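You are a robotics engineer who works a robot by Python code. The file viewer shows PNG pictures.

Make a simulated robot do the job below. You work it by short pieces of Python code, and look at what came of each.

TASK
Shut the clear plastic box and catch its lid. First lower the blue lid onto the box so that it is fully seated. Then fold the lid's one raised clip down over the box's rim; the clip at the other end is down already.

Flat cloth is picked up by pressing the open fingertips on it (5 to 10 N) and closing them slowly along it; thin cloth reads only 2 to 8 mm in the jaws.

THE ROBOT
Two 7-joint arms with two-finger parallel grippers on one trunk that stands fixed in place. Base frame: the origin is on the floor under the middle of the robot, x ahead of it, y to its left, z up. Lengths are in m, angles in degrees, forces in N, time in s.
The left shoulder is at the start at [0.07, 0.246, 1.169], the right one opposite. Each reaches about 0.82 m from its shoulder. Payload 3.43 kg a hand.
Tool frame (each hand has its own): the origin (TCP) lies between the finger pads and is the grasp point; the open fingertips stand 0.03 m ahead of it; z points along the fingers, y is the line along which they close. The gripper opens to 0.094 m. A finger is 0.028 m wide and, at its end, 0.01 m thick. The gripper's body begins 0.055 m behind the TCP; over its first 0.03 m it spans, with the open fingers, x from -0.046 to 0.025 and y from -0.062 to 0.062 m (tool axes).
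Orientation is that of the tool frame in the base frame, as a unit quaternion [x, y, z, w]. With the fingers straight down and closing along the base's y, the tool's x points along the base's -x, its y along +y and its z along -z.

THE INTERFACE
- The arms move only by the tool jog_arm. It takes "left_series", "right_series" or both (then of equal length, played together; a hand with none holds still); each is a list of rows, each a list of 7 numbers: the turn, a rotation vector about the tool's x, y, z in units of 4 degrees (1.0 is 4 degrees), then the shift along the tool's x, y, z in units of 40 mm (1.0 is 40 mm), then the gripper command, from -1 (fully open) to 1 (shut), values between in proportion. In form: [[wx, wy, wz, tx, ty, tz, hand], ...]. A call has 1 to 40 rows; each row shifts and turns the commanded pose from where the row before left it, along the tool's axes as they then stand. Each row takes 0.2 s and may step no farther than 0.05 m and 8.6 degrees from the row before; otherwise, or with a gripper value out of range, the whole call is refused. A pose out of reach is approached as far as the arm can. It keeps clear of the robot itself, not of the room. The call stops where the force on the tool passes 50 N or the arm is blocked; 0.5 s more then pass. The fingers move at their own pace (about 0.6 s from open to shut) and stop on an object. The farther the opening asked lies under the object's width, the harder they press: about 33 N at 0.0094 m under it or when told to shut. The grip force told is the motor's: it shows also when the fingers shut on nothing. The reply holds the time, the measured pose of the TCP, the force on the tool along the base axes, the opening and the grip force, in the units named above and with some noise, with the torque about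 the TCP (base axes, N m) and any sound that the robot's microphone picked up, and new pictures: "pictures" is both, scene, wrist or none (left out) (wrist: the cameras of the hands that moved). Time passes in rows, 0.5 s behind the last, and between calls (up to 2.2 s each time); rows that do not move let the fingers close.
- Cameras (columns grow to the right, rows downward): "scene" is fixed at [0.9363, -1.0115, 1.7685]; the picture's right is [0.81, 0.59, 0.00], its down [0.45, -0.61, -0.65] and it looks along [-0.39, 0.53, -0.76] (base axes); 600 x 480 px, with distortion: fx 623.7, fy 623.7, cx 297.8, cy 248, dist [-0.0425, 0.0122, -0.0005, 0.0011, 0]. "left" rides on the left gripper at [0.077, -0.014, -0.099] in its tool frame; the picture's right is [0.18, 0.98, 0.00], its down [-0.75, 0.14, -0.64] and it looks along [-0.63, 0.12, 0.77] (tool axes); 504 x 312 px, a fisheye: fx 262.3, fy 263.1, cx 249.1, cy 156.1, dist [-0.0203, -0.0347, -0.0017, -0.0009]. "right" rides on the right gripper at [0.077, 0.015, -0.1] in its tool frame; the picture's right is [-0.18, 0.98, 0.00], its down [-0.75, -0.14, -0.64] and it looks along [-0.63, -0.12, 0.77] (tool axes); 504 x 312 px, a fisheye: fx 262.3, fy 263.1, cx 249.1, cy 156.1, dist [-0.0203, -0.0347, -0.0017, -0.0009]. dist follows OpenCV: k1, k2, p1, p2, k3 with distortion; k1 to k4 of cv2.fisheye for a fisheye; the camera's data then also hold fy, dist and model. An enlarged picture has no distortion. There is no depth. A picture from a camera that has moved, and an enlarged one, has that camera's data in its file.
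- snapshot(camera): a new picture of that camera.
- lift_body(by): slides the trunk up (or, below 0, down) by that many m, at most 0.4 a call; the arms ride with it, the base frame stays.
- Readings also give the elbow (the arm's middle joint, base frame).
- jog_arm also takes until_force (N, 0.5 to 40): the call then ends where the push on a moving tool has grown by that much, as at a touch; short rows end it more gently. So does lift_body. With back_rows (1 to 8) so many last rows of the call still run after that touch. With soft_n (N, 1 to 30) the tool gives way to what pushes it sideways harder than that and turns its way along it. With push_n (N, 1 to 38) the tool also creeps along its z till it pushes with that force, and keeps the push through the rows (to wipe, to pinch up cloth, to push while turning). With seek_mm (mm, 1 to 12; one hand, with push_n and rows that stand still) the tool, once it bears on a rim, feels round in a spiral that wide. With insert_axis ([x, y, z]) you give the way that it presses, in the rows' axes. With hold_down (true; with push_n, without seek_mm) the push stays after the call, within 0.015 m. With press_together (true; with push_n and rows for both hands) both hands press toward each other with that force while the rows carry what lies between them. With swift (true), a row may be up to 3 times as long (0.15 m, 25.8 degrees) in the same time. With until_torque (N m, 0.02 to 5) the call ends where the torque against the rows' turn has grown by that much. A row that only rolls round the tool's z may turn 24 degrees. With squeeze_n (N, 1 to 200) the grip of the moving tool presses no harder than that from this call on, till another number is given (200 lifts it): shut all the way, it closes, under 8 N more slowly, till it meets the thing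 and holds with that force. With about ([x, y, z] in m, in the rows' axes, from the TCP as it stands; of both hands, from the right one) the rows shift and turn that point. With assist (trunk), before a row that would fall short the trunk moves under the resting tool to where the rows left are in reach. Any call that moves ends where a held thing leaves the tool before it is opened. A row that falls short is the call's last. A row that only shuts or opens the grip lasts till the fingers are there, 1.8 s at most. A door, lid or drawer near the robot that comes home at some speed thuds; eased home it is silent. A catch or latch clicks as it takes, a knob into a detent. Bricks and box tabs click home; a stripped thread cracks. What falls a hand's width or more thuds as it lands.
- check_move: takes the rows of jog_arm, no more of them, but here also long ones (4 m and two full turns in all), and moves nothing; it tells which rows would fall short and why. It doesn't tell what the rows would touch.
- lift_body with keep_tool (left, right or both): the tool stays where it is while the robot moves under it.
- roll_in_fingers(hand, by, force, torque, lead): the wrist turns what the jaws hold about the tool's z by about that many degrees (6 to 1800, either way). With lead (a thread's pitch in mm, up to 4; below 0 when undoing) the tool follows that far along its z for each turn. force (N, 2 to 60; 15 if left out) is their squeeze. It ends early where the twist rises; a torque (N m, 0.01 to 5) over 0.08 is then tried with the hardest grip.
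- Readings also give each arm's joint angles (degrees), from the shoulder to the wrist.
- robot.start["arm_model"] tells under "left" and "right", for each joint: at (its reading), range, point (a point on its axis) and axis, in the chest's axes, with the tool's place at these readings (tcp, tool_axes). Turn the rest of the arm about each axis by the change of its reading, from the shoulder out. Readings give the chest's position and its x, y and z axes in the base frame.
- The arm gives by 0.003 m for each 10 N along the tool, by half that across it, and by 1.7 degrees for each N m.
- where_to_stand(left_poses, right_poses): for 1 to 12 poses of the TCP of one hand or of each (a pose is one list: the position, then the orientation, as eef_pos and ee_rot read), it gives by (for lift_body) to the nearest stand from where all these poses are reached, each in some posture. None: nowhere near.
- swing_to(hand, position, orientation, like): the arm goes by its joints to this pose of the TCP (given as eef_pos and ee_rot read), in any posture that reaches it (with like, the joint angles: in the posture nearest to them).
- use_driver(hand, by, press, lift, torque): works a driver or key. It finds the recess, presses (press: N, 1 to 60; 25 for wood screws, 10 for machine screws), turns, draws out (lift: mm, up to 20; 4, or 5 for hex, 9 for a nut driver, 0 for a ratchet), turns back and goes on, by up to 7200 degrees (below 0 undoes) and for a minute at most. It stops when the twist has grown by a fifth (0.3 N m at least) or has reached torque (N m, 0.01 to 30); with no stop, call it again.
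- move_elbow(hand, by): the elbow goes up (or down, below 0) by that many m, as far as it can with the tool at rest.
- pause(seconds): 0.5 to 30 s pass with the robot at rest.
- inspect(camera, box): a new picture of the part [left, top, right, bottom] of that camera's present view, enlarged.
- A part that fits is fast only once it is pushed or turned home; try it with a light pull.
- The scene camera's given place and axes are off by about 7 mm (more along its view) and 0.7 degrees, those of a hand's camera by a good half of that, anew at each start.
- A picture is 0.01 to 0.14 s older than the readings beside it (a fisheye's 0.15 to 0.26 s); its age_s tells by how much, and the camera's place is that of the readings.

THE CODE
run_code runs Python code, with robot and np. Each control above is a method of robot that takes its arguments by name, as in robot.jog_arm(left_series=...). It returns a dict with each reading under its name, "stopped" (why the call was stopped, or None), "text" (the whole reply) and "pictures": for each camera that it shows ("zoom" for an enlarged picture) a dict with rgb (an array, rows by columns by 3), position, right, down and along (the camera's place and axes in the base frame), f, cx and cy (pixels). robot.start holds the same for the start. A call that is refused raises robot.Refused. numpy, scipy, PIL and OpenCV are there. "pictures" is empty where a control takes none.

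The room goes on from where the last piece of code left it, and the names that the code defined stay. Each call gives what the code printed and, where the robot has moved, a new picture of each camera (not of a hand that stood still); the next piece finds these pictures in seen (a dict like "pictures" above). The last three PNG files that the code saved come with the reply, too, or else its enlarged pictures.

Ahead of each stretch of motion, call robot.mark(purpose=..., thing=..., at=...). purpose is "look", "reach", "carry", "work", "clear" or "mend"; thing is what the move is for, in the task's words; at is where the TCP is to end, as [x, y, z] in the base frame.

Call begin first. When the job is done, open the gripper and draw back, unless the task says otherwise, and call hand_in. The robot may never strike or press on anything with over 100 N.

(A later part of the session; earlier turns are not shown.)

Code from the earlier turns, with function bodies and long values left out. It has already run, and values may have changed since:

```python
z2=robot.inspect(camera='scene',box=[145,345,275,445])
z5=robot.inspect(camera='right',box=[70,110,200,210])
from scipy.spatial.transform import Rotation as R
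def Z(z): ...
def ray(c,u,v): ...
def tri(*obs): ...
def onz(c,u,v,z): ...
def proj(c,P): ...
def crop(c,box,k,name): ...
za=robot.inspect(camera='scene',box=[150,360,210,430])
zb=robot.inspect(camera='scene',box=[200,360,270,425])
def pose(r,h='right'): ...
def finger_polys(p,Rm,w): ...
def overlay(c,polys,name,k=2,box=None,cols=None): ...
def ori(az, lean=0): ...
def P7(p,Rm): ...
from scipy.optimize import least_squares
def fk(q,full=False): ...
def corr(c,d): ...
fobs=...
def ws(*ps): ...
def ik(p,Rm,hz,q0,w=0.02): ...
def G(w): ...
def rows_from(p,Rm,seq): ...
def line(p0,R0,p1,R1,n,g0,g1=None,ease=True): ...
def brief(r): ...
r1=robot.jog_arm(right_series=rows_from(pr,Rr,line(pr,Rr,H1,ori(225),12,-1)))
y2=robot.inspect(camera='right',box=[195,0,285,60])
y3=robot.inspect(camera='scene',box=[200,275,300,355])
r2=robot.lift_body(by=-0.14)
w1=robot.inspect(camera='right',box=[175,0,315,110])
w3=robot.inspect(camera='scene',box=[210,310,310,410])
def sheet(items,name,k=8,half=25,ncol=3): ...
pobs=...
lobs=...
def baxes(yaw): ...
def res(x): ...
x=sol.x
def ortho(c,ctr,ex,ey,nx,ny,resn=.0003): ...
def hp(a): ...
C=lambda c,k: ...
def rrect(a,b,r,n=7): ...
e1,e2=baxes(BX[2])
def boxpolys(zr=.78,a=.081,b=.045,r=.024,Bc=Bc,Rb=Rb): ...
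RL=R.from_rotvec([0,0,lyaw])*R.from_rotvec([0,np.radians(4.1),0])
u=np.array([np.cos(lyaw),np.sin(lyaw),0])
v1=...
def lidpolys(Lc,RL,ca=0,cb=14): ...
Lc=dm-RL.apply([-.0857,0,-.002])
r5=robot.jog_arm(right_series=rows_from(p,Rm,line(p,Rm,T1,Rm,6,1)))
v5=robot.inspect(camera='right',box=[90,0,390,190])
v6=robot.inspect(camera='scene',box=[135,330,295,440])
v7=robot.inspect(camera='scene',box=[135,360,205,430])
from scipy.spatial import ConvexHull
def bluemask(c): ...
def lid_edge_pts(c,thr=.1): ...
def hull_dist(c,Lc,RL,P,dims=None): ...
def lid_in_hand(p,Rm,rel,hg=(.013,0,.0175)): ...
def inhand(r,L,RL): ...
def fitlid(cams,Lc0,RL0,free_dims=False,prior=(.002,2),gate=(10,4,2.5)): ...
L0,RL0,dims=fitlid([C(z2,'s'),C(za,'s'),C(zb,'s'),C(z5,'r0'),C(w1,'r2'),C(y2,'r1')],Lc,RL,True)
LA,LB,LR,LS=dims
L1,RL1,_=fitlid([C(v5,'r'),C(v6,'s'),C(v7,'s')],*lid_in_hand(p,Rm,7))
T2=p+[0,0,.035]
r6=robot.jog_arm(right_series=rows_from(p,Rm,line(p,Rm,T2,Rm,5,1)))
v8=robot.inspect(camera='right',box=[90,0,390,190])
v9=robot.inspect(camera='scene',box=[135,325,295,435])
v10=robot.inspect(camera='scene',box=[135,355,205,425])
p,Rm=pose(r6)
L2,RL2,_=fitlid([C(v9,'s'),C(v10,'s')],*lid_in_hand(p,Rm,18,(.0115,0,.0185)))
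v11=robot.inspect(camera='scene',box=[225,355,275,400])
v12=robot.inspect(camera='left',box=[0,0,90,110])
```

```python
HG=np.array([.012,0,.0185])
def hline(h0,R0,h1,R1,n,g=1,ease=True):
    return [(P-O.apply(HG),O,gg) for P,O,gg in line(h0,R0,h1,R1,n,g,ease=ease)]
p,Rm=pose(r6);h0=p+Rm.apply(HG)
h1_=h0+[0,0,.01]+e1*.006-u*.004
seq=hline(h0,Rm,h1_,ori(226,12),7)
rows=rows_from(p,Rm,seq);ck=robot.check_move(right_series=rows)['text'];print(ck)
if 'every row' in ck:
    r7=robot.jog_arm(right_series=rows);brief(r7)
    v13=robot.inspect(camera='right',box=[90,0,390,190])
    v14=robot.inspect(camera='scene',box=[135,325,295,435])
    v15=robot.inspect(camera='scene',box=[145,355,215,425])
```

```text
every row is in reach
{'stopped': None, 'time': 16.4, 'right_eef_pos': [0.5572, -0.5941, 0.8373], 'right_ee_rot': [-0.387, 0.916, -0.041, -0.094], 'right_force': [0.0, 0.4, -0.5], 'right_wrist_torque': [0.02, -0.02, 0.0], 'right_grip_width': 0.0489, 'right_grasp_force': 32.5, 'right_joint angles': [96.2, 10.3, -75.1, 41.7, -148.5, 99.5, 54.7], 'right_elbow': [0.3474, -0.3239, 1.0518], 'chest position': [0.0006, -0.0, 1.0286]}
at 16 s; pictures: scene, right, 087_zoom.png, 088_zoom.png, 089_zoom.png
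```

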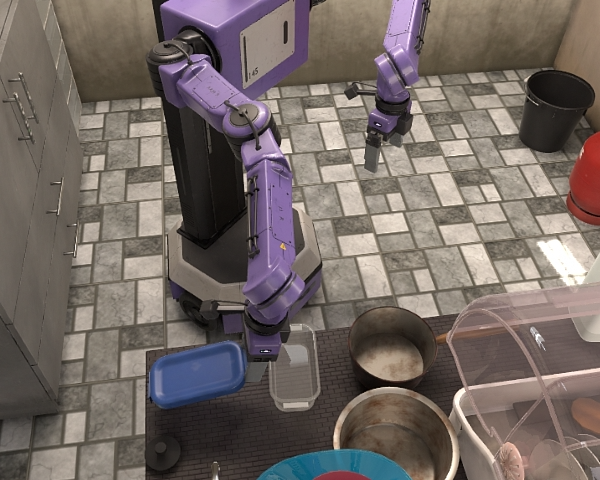

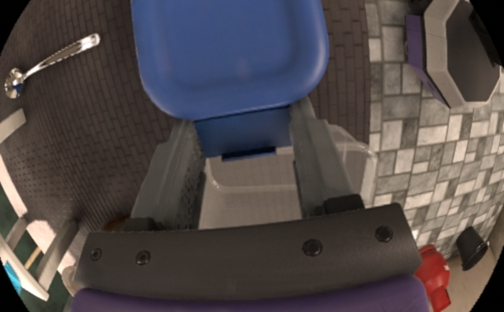

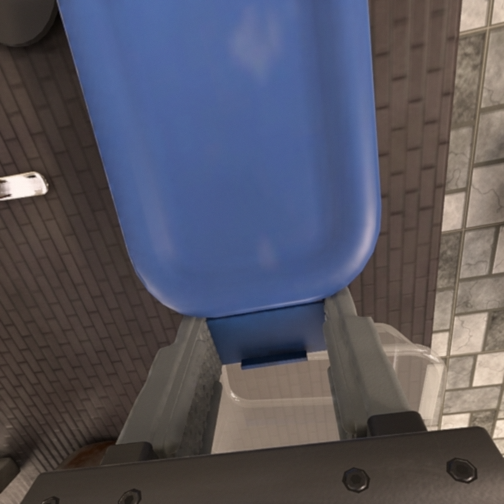

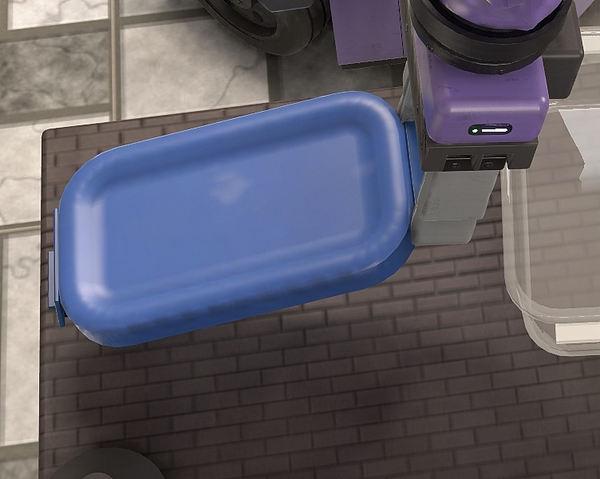

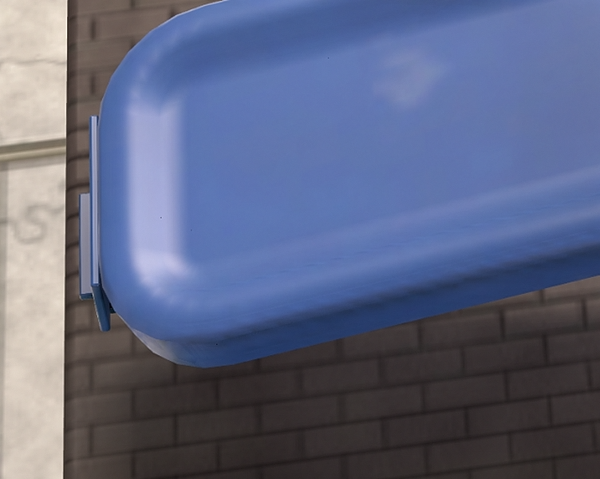

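```python
p,Rm=pose(r7)
L3,RL3,_=fitlid([C(v14,'s'),C(v15,'s')],*lid_in_hand(p,Rm,22,(.012,0,.0185)),gate=(15,6,2.5))
inhand(r7,L3,RL3)
# redo BA with the close view of the clip (v1) and looser finger priors
pobs['clipF'].append((v1,'r3',352,331));pobs['clipN'].append((v1,'r3',174.8,356))
def res(x):
    D={'s':x[:6],'r':x[6:12]}
    for j in range(4):D['r%d'%j]=x[6:12]+x[23+6*j:29+6*j]
    hw,hx,hz=x[12:15];bx,by,yaw,zt,Lo,Li,lw,th=x[15:23];e1,e2=baxes(yaw);out=[]
    for c,k,(p,Rm),sx,sy,u,v in fobs:
        P=p+Rm.apply([sx*hx,sy*hw,hz]);out+=list((proj(corr(c,D[k]),P)[0]-[u,v])/2.5)
    for c,r,u in ((y3,r1,339),(w3,r2,297.8)):
        p,Rm=pose(r);out.append((proj(corr(c,D['s']),p+Rm.apply([0,-.053,.01]))[0,0]-u)/2)
    for i,(n,ob) in enumerate(pobs.items()):
        for c,k,u,v in ob: out+=list((proj(corr(c,D[k]),x[47+3*i:50+3*i])[0]-[u,v])/(.5 if k=='r3' else 1.))
    for c,k,en,o,t,sd,u,v in lobs:
        P=np.array([bx,by,zt-(0 if t else th)])+e1*en*(Lo if o else Li)+e2*sd*lw
        out+=list((proj(corr(c,D[k]),P)[0]-[u,v])/.7)
    out+=list(x[:3]/[.005,.005,.01])+list(x[3:6]/np.radians(.5))+list(x[6:9]/[.003,.003,.005])+list(x[9:12]/np.radians(.35))+[(hw-.048)/.0015,(hx-.014)/.0005,(hz-.03)/.0005]
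    out+=list((x[23:47].reshape(4,6)/([.0005]*3+[np.radians(.08)]*3)).ravel())
    return np.array(out)
x0=np.r_[x[:41],np.zeros(6),x[41:]]
sol=least_squares(res,x0,x_scale=.001);xx=sol.x
print(sol.cost,xx[:3],np.degrees(xx[3:6]),xx[6:9],np.degrees(xx[9:12]),xx[12:15]);print('box',xx[15:23],np.degrees(xx[17]));print(xx[47:].reshape(-1,3))
DD={'s':xx[:6],'r':xx[6:12],**{'r%d'%j:xx[6:12]+xx[23+6*j:29+6*j] for j in range(4)}};BX=xx[15:23].copy()
L0,RL0,dims=fitlid([C(z2,'s'),C(za,'s'),C(zb,'s'),C(z5,'r0'),C(w1,'r2'),C(y2,'r1'),C(v1,'r3')],Lc,RL,True)
LA,LB,LR,LS=dims
L3,RL3,_=fitlid([C(v14,'s'),C(v15,'s'),C(v13,'r')],L3,RL3,gate=(15,10,6,2.5));inhand(r7,L3,RL3)
L2,RL2,_=fitlid([C(v9,'s'),C(v10,'s'),C(v8,'r')],L2,RL2,gate=(15,10,6,2.5));inhand(r6,L2,RL2)
L1,RL1,_=fitlid([C(v5,'r'),C(v6,'s'),C(v7,'s')],L1,RL1,gate=(15,10,6,2.5));inhand(r5,L1,RL1)
overlay(C(v15,'s'),lidpolys(L3,RL3,22),'a.png');overlay(C(v13,'r'),lidpolys(L3,RL3,22),'b.png')
```

```text
n [(236, 394), (195, 408)] rms 0.49 c [ 0.4846 -0.6625  0.802 ] ypr [ 46.1332 -11.3363  -0.3526] []
hinge in tool [0.0108 0.0049 0.0231] rel [  0.304  -23.1123  -0.2781]
25.883370633670918 [ 0.0023 -0.0033 -0.0023] [-0.1222  0.8393 -0.5825] [ 0.0021 -0.0047  0.003 ] [-0.4645  0.0616 -0.0154] [0.0479 0.0139 0.0299]
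box [ 0.5988 -0.5322  2.2668  0.7646  0.085   0.0758  0.022   0.0026] 129.88022027868305
[[ 0.5562 -0.5681  0.7345]
 [ 0.5908 -0.603   0.7344]
 [ 0.5388 -0.5848  0.7319]
 [ 0.5736 -0.6205  0.7331]
 [ 0.4172 -0.7063  0.7435]
 [ 0.4527 -0.7417  0.7435]]
n [(312, 455), (315, 435), (304, 608), (95, 184), (154, 335), (170, 452), (0, 266)] rms 0.45 c [ 0.4961 -0.6627  0.7395] ypr [44.9889  4.1478 -0.3433] [0.085  0.0491 0.0299 0.0153]
n [(232, 394), (192, 408), (121, 284)] rms 0.58 c [ 0.4866 -0.6653  0.8061] ypr [ 45.6626 -12.059   -1.166 ] []
hinge in tool [0.0126 0.0008 0.0182] rel [ -0.2002 -23.834   -0.9861]
n [(199, 301), (226, 307), (201, 286)] rms 0.81 c [ 0.497  -0.6642  0.781 ] ypr [ 44.8238 -23.546   -0.5337] []
hinge in tool [ 0.0124 -0.0004  0.0177] rel [ -0.4355 -18.5218  -0.7247]
n [(124, 289), (213, 362), (262, 470)] rms 0.55 c [ 0.4942 -0.667   0.7639] ypr [ 45.4367 -10.6377  -0.8663] []
hinge in tool [ 0.0116 -0.0013  0.0195] rel [ 0.1268 -5.6119 -0.9944]
at 16 s; pictures: a.png, b.png
```

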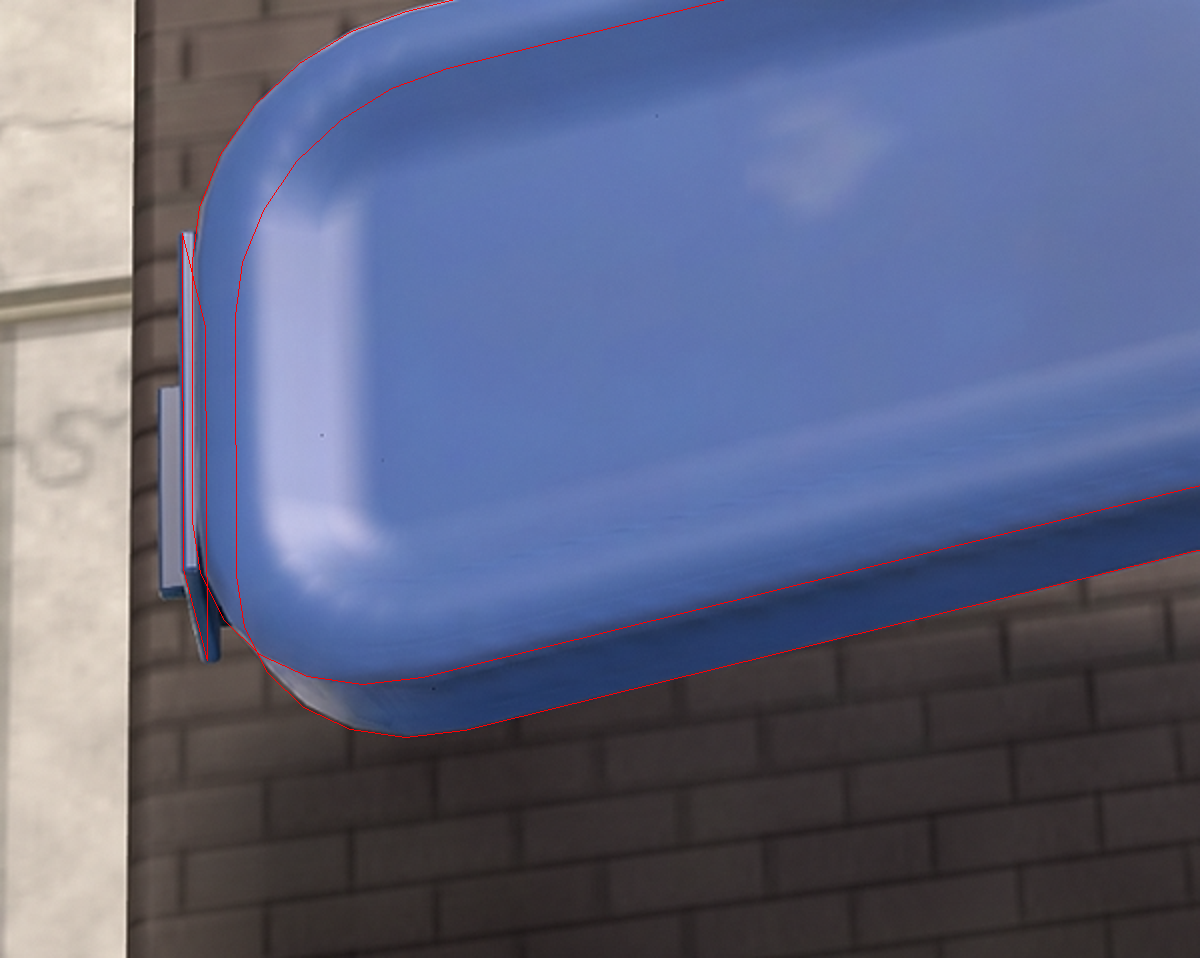

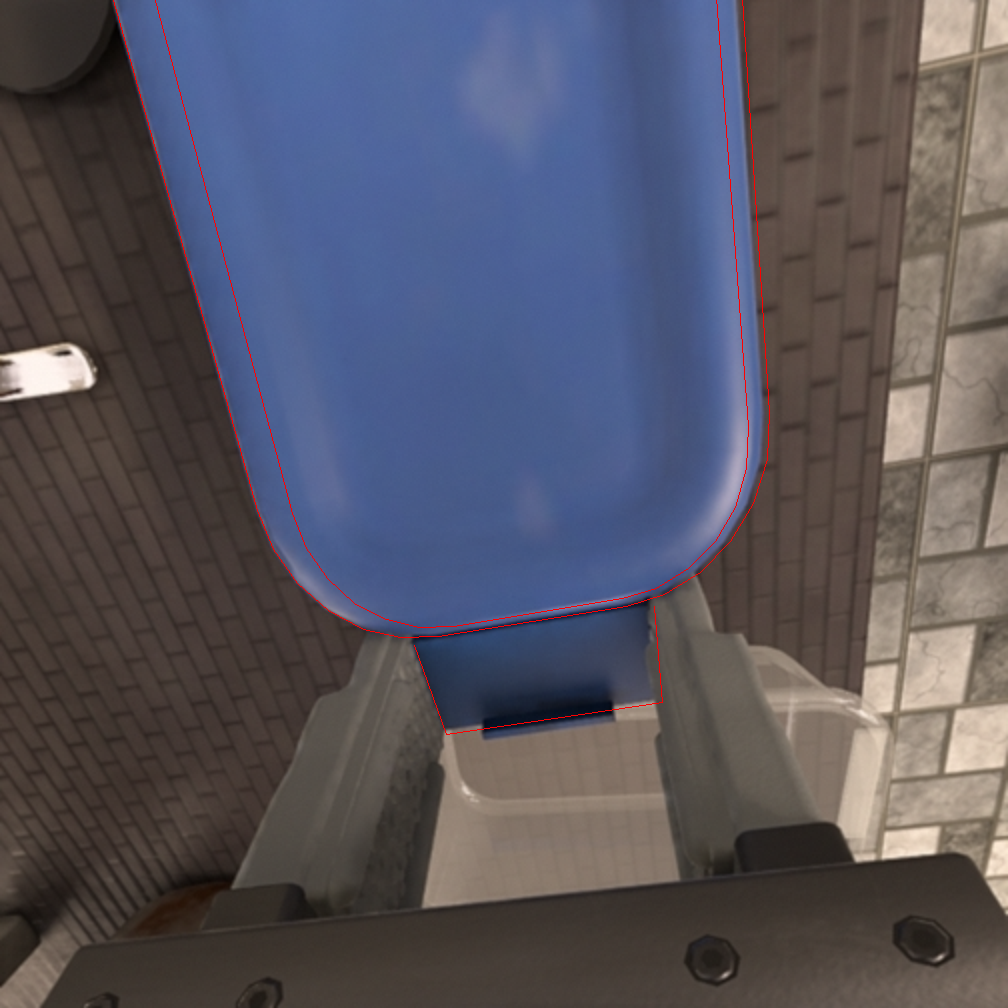

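```python
HG=np.array([.0123,0,.0185])
Bc=np.array([BX[0],BX[1],0]);Rb=R.from_rotvec([0,0,BX[2]]);e1,e2=baxes(BX[2]);AZ=np.degrees(BX[2])+180
p,Rm=pose(r7);h0=p+Rm.apply(HG)
hT=Bc+e1*(.0857-.004)+[0,0,.831]
n=20;seq=[]
for i in range(1,n+1):
    t=i/n;w=t*t*(3-2*t);t2=min(1,t*1.8);w2_=t2*t2*(3-2*t2)
    O=ori(226+(AZ-226)*w,12+6*w2_);h=h0+(hT-h0)*w+[0,0,.016*np.sin(np.pi*t)**1.5]
    seq.append((h-O.apply(HG),O,1))
rows=rows_from(p,Rm,seq);ck=robot.check_move(right_series=rows)['text'];print(ck)
if 'every row' in ck:
    robot.mark(purpose='carry',thing='blue lid',at=list(map(float,seq[-1][0]-[0,0,.048])))
    r8=robot.jog_arm(right_series=rows);brief(r8);print(seq[-1][0])
    t1=robot.inspect(camera='right',box=[90,0,390,190])
    t2=robot.inspect(camera='scene',box=[230,295,360,420])
    t3=robot.inspect(camera='scene',box=[260,365,330,420])
```

```text
every row is in reach
{'stopped': None, 'time': 20.7, 'right_eef_pos': [0.5362, -0.4551, 0.8458], 'right_ee_rot': [0.893, -0.421, 0.141, 0.069], 'right_force': [-0.1, 0.2, 0.0], 'right_wrist_torque': [0.02, 0.02, 0.01], 'right_grip_width': 0.0489, 'right_grasp_force': 32.2, 'right_joint angles': [127.1, -17.2, -44.6, 97.1, -138.0, 48.0, -18.0], 'right_elbow': [0.3071, -0.181, 1.1846], 'chest position': [0.0001, -0.0005, 1.0286]}
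[ 0.5353 -0.4562  0.8448]
at 21 s; pictures: scene, right, 093_zoom.png, 094_zoom.png, 095_zoom.png
```

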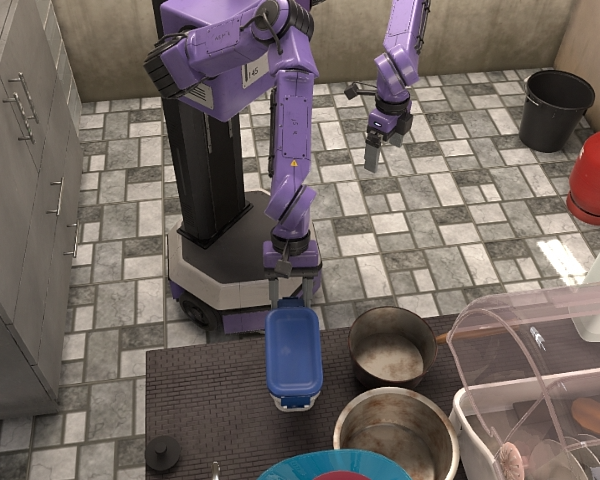

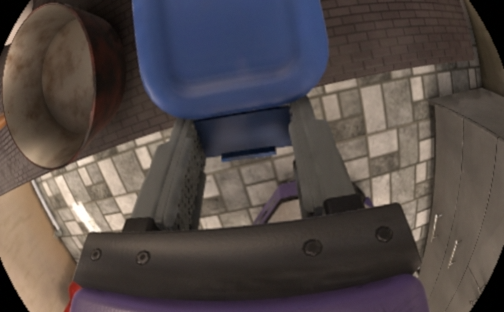

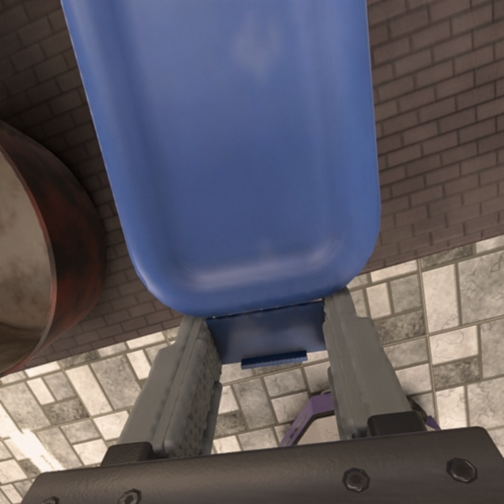

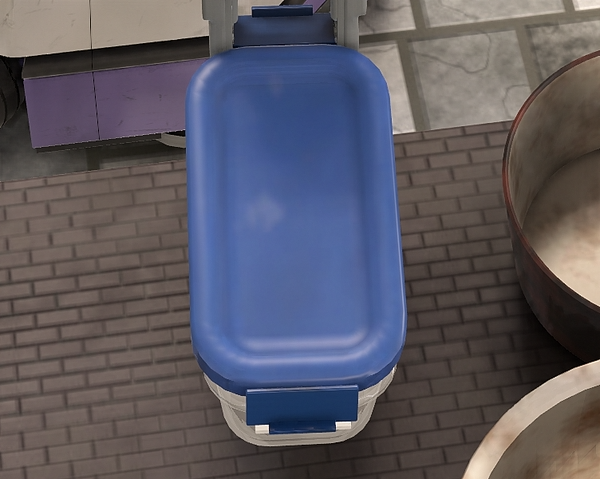

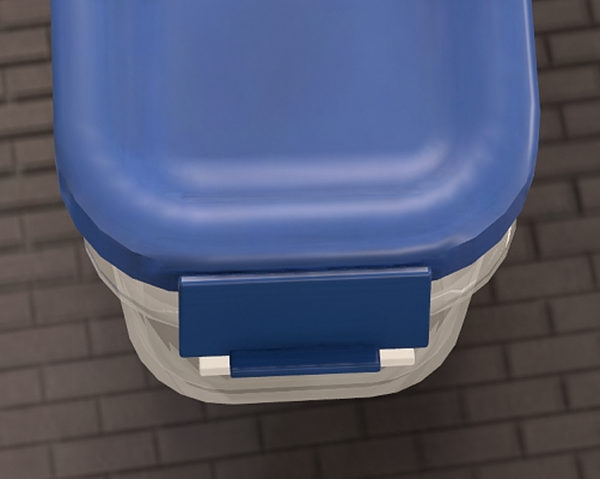

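```python
def inbox(L,RL):
    f=lambda q:(Rb.inv().apply(L+RL.apply(q)-Bc))
    print('near hinge',f([.0857,0,-.002]),'far hinge',f([-.0857,0,-.002]),'ypr',(Rb.inv()*RL).as_euler('ZYX',degrees=True))
p,Rm=pose(r8)
Li,RLi=lid_in_hand(p,Rm,23.5,HG);inbox(Li,RLi)
L4,RL4,_=fitlid([C(t2,'s'),C(t3,'s'),C(t1,'r')],Li,RLi,gate=(15,10,6,2.5));inhand(r8,L4,RL4);inbox(L4,RL4)
L4s,RL4s,_=fitlid([C(t2,'s'),C(t3,'s')],Li,RLi,gate=(15,10,6,2.5),prior=(.0005,.3));inbox(L4s,RL4s)
bp=boxpolys(.779,Bc=Bc,Rb=Rb)
overlay(C(t3,'s'),lidpolys(L4,RL4,22)+bp,'a.png',cols=['red']*4+['lime']*3);overlay(C(t2,'s'),lidpolys(L4,RL4,22)+bp,'b.png',cols=['red']*4+['lime']*3)
t4=robot.inspect(camera='left',box=[0,30,40,110]);crop(t4,(0,0,504,504),2,'c.png')
```

```text
near hinge [ 0.0819 -0.0012  0.832 ] far hinge [-0.0887  0.0001  0.8158] ypr [-0.4285 -5.4326  0.2599]
n [(248, 370), (205, 351), (215, 364)] rms 0.77 c [ 0.6003 -0.5352  0.8245] ypr [129.3376  -6.7119  -0.5728] []
hinge in tool [0.0123 0.0012 0.018 ] rel [ -0.1185 -24.7798  -0.7963]
near hinge [ 0.0821 -0.      0.8325] far hinge [-0.0881  0.0016  0.8125] ypr [-0.5427 -6.7119 -0.5728]
n [(248, 370), (206, 351)] rms 0.8 c [ 0.5989 -0.5333  0.8198] ypr [129.5333  -7.368    0.2896] []
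near hinge [0.0844 0.0001 0.8288] far hinge [-0.0856  0.0012  0.8069] ypr [-0.3469 -7.368   0.2896]
at 21 s; pictures: a.png, b.png, c.png
```

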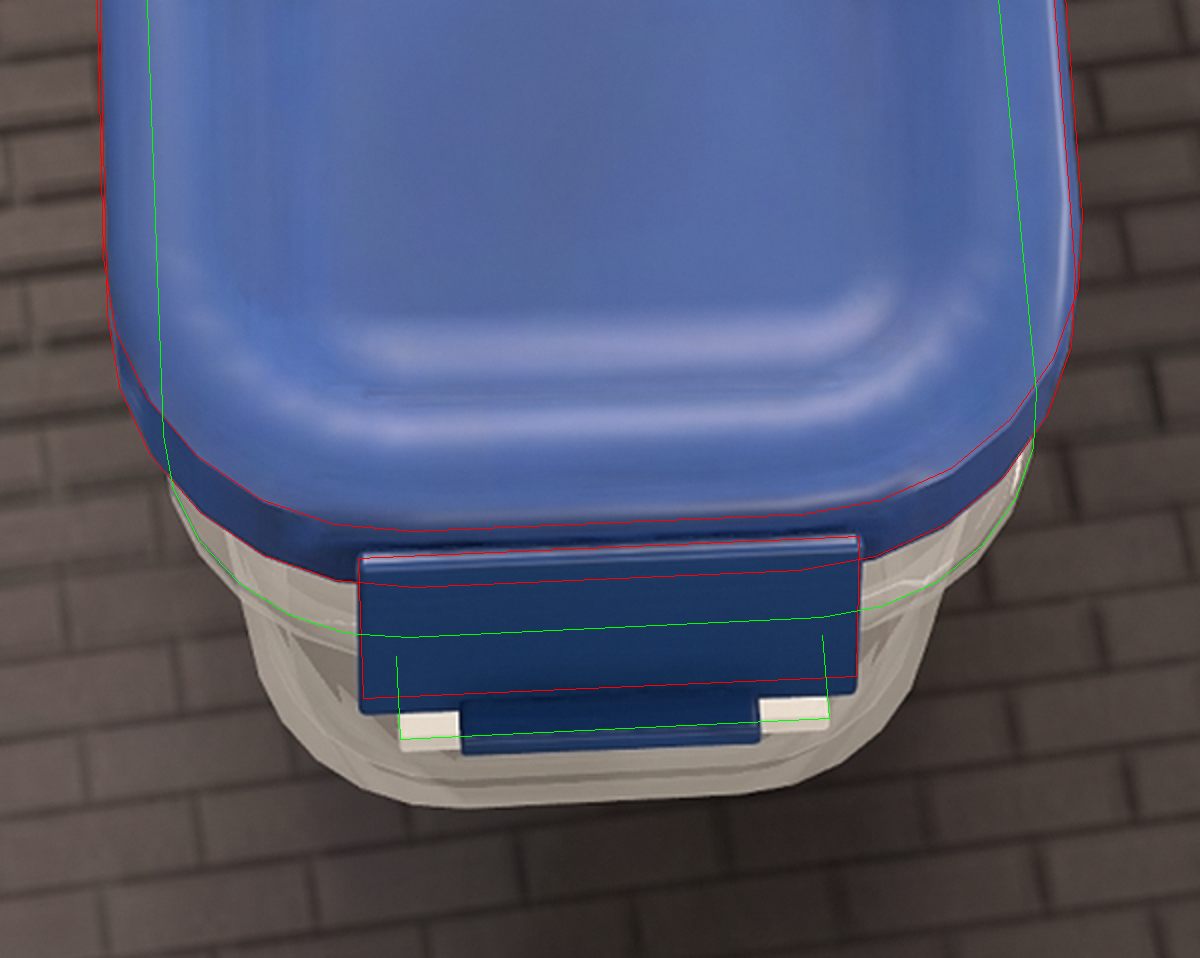

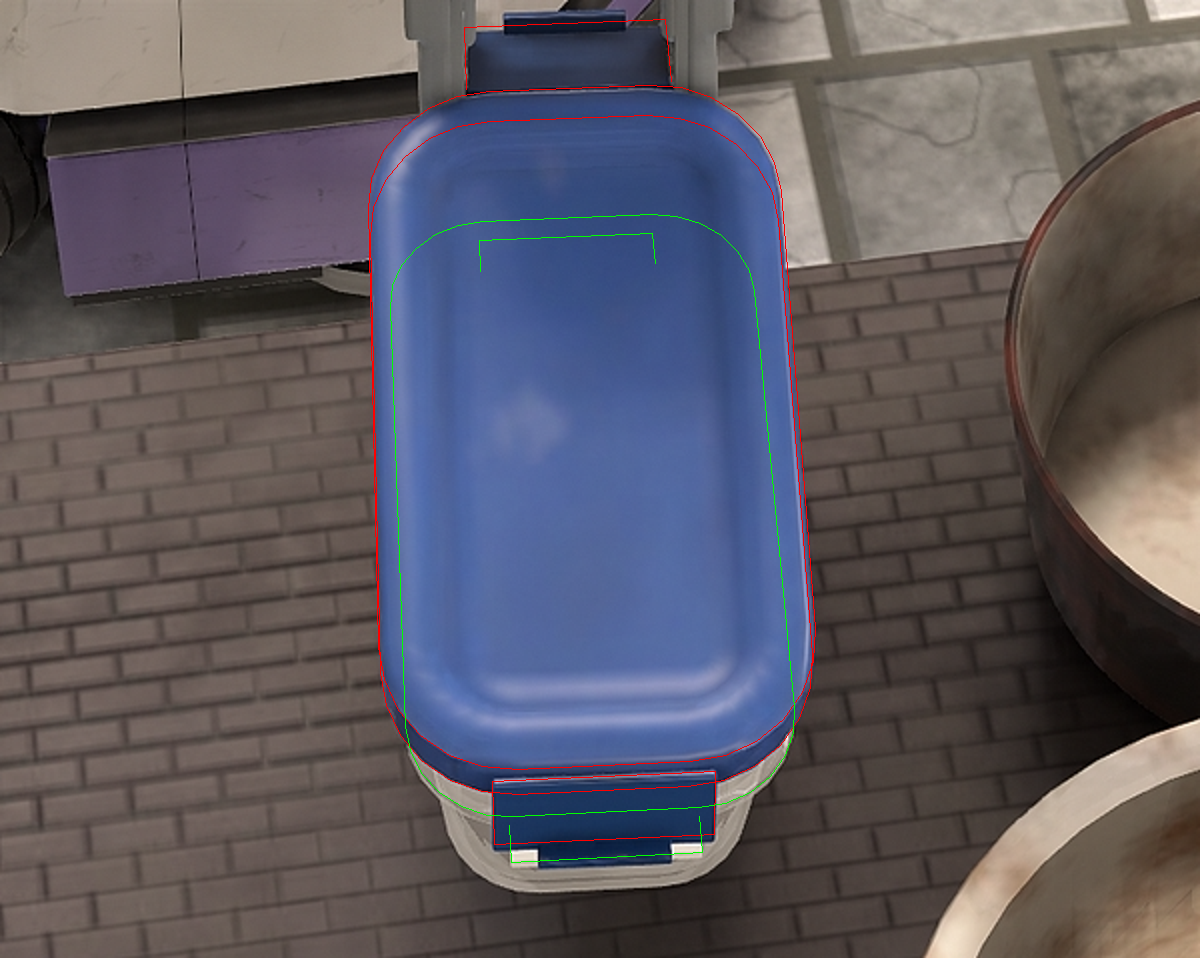

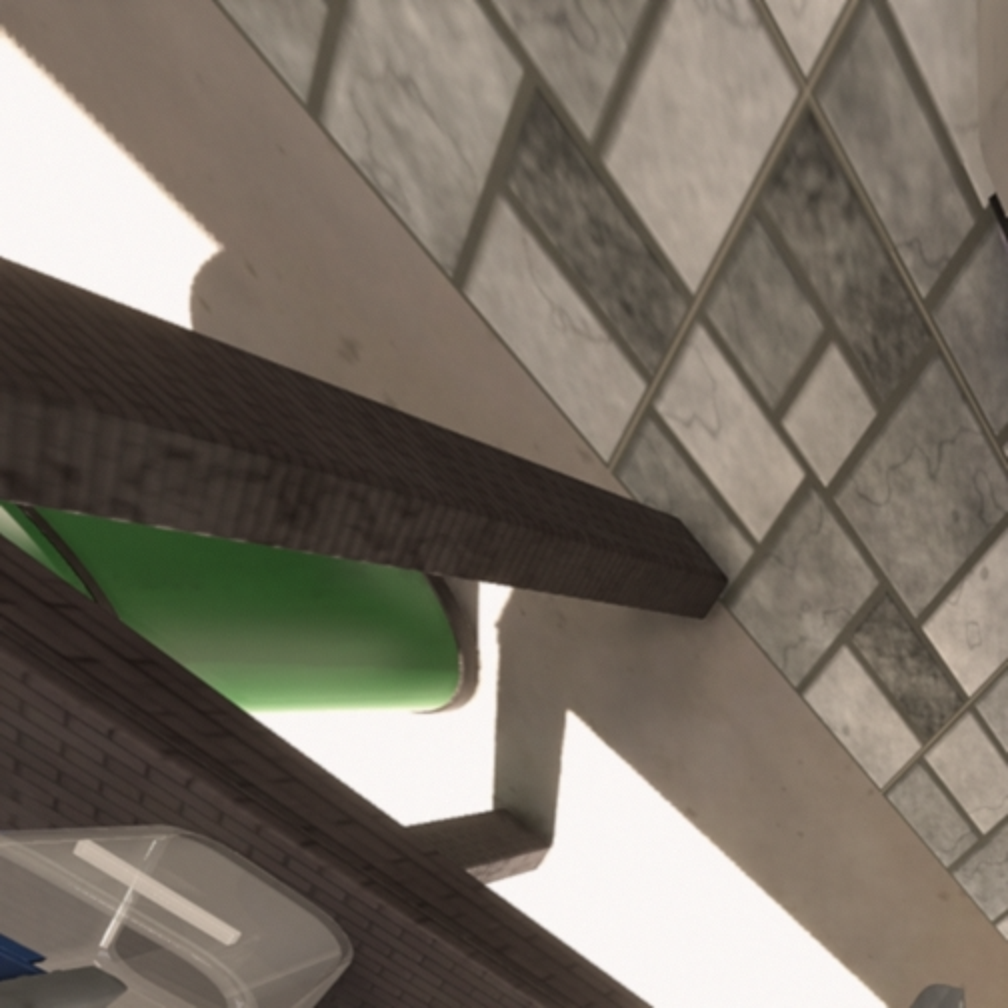

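```python
p,Rm=pose(r8);h0=p+Rm.apply(HG)
def B2W(x,y,z): return Bc+Rb.apply([x,y,z])
yo=-.0012
seq=hline(h0,Rm,B2W(.079,yo,.822),ori(AZ,18),2,ease=False)
for xq,zq,l in ((.079,.815,18),(.079,.808,18),(.079,.803,18),(.080,.8005,17),(.0825,.799,15.5),(.085,.798,14),(.086,.7975,13)):
    O=ori(AZ,l);seq.append((B2W(xq,yo,zq)-O.apply(HG),O,1))
r9=robot.jog_arm(right_series=rows_from(p,Rm,seq),until_force=5);brief(r9);print(seq[-1][0],[l for l in r9['text'].split('\n') if 'sound' in l or 'hear' in l])
t1=robot.inspect(camera='right',box=[90,0,390,190])
t2=robot.inspect(camera='scene',box=[230,295,360,420])
t3=robot.inspect(camera='scene',box=[260,365,330,420])
t4=robot.inspect(camera='left',box=[0,50,40,130])
p,Rm=pose(r9)
Li,RLi=lid_in_hand(p,Rm,18,HG);inbox(Li,RLi)
L5,RL5,_=fitlid([C(t2,'s'),C(t3,'s'),C(t1,'r')],Li,RLi,gate=(15,10,6,2.5));inhand(r9,L5,RL5);inbox(L5,RL5)
overlay(C(t3,'s'),lidpolys(L5,RL5,16)+bp,'a.png',cols=['red']*4+['lime']*3);overlay(C(t2,'s'),bp,'b.png',cols=['lime']*3);crop(t4,(0,350,250,504),4,'c.png')
```

```text
{'stopped': None, 'time': 23.1, 'right_eef_pos': [0.5329, -0.453, 0.8116], 'right_ee_rot': [0.902, -0.416, 0.103, 0.048], 'right_force': [1.1, -0.5, -0.9], 'right_wrist_torque': [0.0, -0.01, 0.01], 'right_grip_width': 0.0489, 'right_grasp_force': 32.5, 'right_joint angles': [123.5, -13.2, -43.2, 93.8, -138.6, 50.5, -19.9], 'right_elbow': [0.3213, -0.2013, 1.168], 'chest position': [0.0001, -0.0007, 1.0286]}
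[ 0.5343 -0.4531  0.8128] []
near hinge [ 0.0869 -0.0004  0.7964] far hinge [-0.0838 -0.0021  0.7816] ypr [ 0.5914 -4.9475  0.0516]
n [(242, 368), (242, 385), (194, 300)] rms 0.69 c [ 0.5985 -0.5313  0.7908] ypr [130.4182  -4.8993  -0.1474] []
hinge in tool [0.0127 0.0008 0.0188] rel [ -0.056  -17.9519  -0.1862]
near hinge [0.0865 0.0005 0.7961] far hinge [-0.0843 -0.0011  0.7815] ypr [ 0.538  -4.8993 -0.1474]
at 23 s; pictures: scene, right, a.png, b.png, c.png
```

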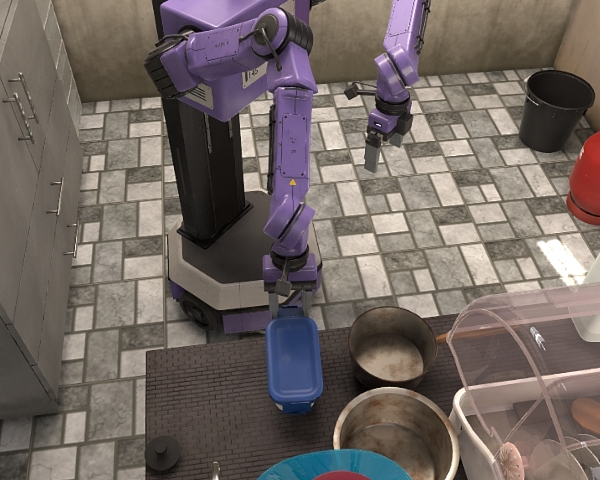

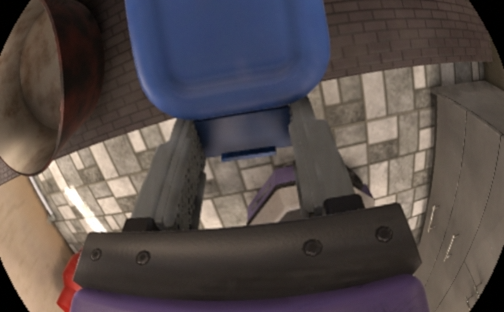

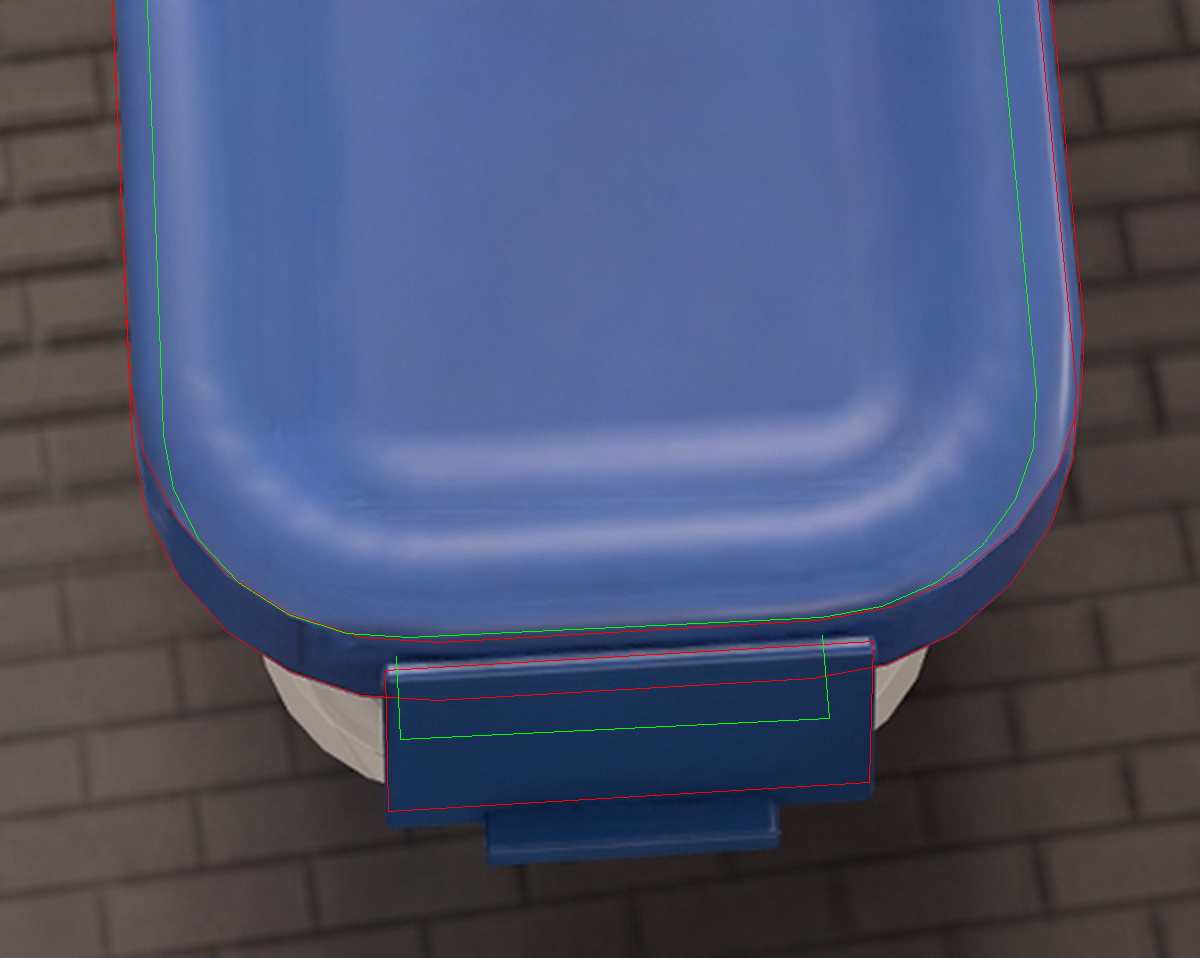

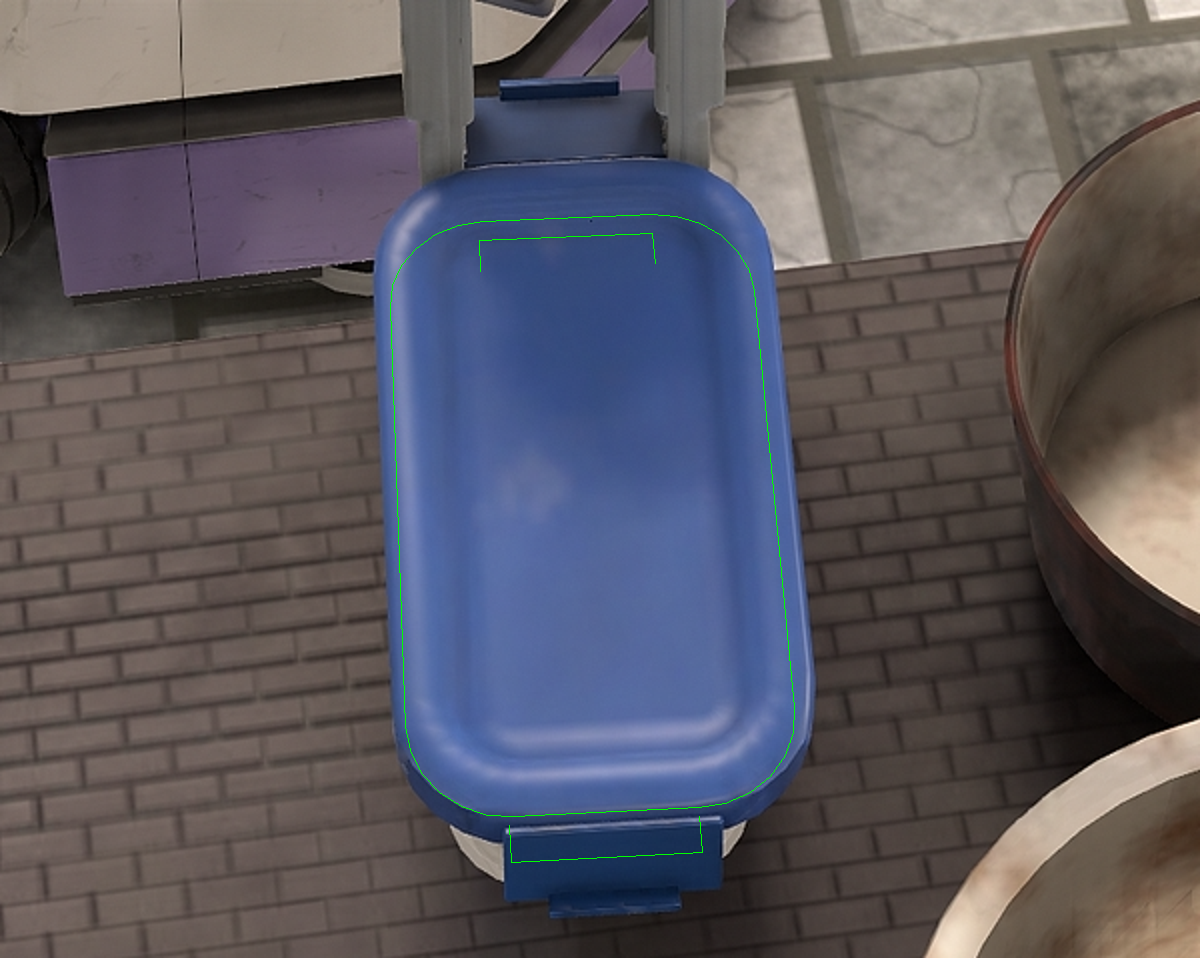

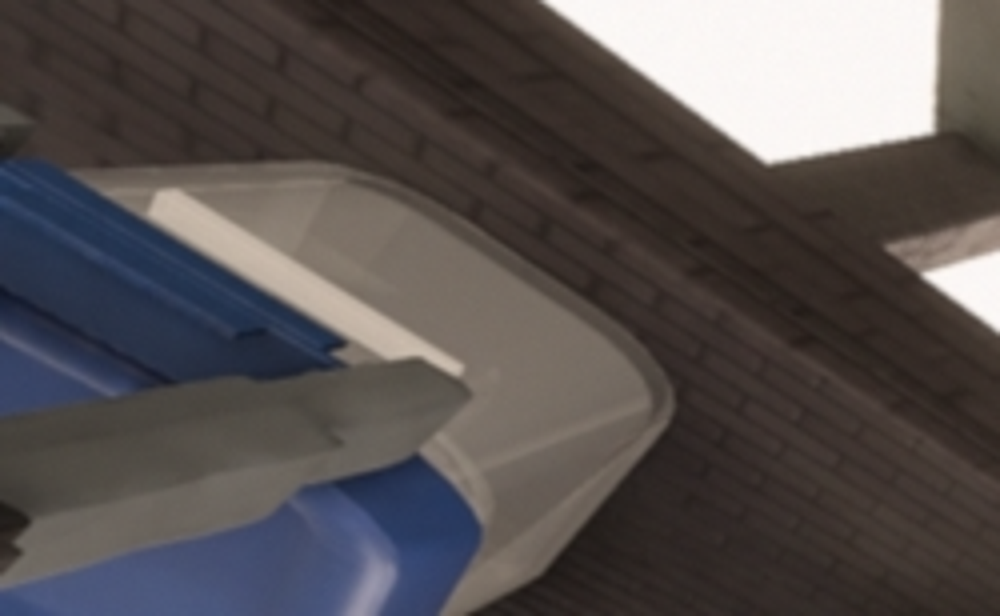

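```python
def sounds(r): return [l for l in r['text'].split('\n') if not l.startswith(('left','right','time','chest','trunk'))]
p,Rm=pose(r9);h0=p+Rm.apply(HG)
hT=h0-e1*.0004;hT[2]=.7815
seq=hline(h0,Rm,hT,ori(AZ+.2,10),7)
robot.mark(purpose='carry',thing='blue lid',at=list(map(float,seq[-1][0])))
r10=robot.jog_arm(right_series=rows_from(p,Rm,seq),until_force=2.5);brief(r10);print(seq[-1][0],sounds(r10))
t1=robot.inspect(camera='right',box=[90,0,390,190])
t2=robot.inspect(camera='scene',box=[230,295,360,420])
t3=robot.inspect(camera='scene',box=[260,365,330,420])
t4=robot.inspect(camera='left',box=[0,50,40,130])
p,Rm=pose(r10)
Li,RLi=lid_in_hand(p,Rm,10,HG);inbox(Li,RLi)
L6,RL6,_=fitlid([C(t2,'s'),C(t3,'s'),C(t1,'r')],Li,RLi,gate=(15,10,6,2.5));inhand(r10,L6,RL6);inbox(L6,RL6)
overlay(C(t3,'s'),lidpolys(L6,RL6,9)+bp,'a.png',cols=['red']*4+['lime']*3);overlay(C(t2,'s'),bp,'b.png',cols=['lime']*3);crop(t4,(0,350,250,504),4,'c.png')
```

```text
{'stopped': "stopped in row 7 (right hand): the force on the tool changed by as much as was asked; the commanded pose now lies on the row's line, as far along as the tool got", 'time': 25.3, 'right_eef_pos': [0.5345, -0.4557, 0.8002], 'right_ee_rot': [0.903, -0.42, 0.08, 0.037], 'right_force': [0.2, 0.4, -0.7], 'right_wrist_torque': [-0.05, 0.04, 0.03], 'right_grip_width': 0.0489, 'right_grasp_force': 31.9, 'right_joint angles': [121.3, -11.4, -43.2, 91.1, -140.1, 53.3, -19.5], 'right_elbow': [0.3271, -0.2105, 1.1576], 'chest position': [-0.0, -0.0004, 1.0286]}
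[ 0.5338 -0.4539  0.7976] ['heard: snap', "stopped in row 7 (right hand): the force on the tool changed by as much as was asked; the commanded pose now lies on the row's line, as far along as the tool got"]
near hinge [0.0846 0.0002 0.7841] far hinge [-0.0868 -0.0005  0.7845] ypr [ 0.2338  0.1156 -0.0217]
n [(234, 357), (245, 390), (230, 292)] rms 0.85 c [ 0.5988 -0.5318  0.7859] ypr [129.7333   0.6247  -1.0412] []
hinge in tool [ 0.0107 -0.0007  0.0194] rel [-0.3858 -9.4905 -0.9518]
near hinge [ 0.086  -0.0005  0.783 ] far hinge [-0.0854 -0.0001  0.7848] ypr [-0.1469  0.6247 -1.0412]
at 25 s; pictures: scene, right, a.png, b.png, c.png
```

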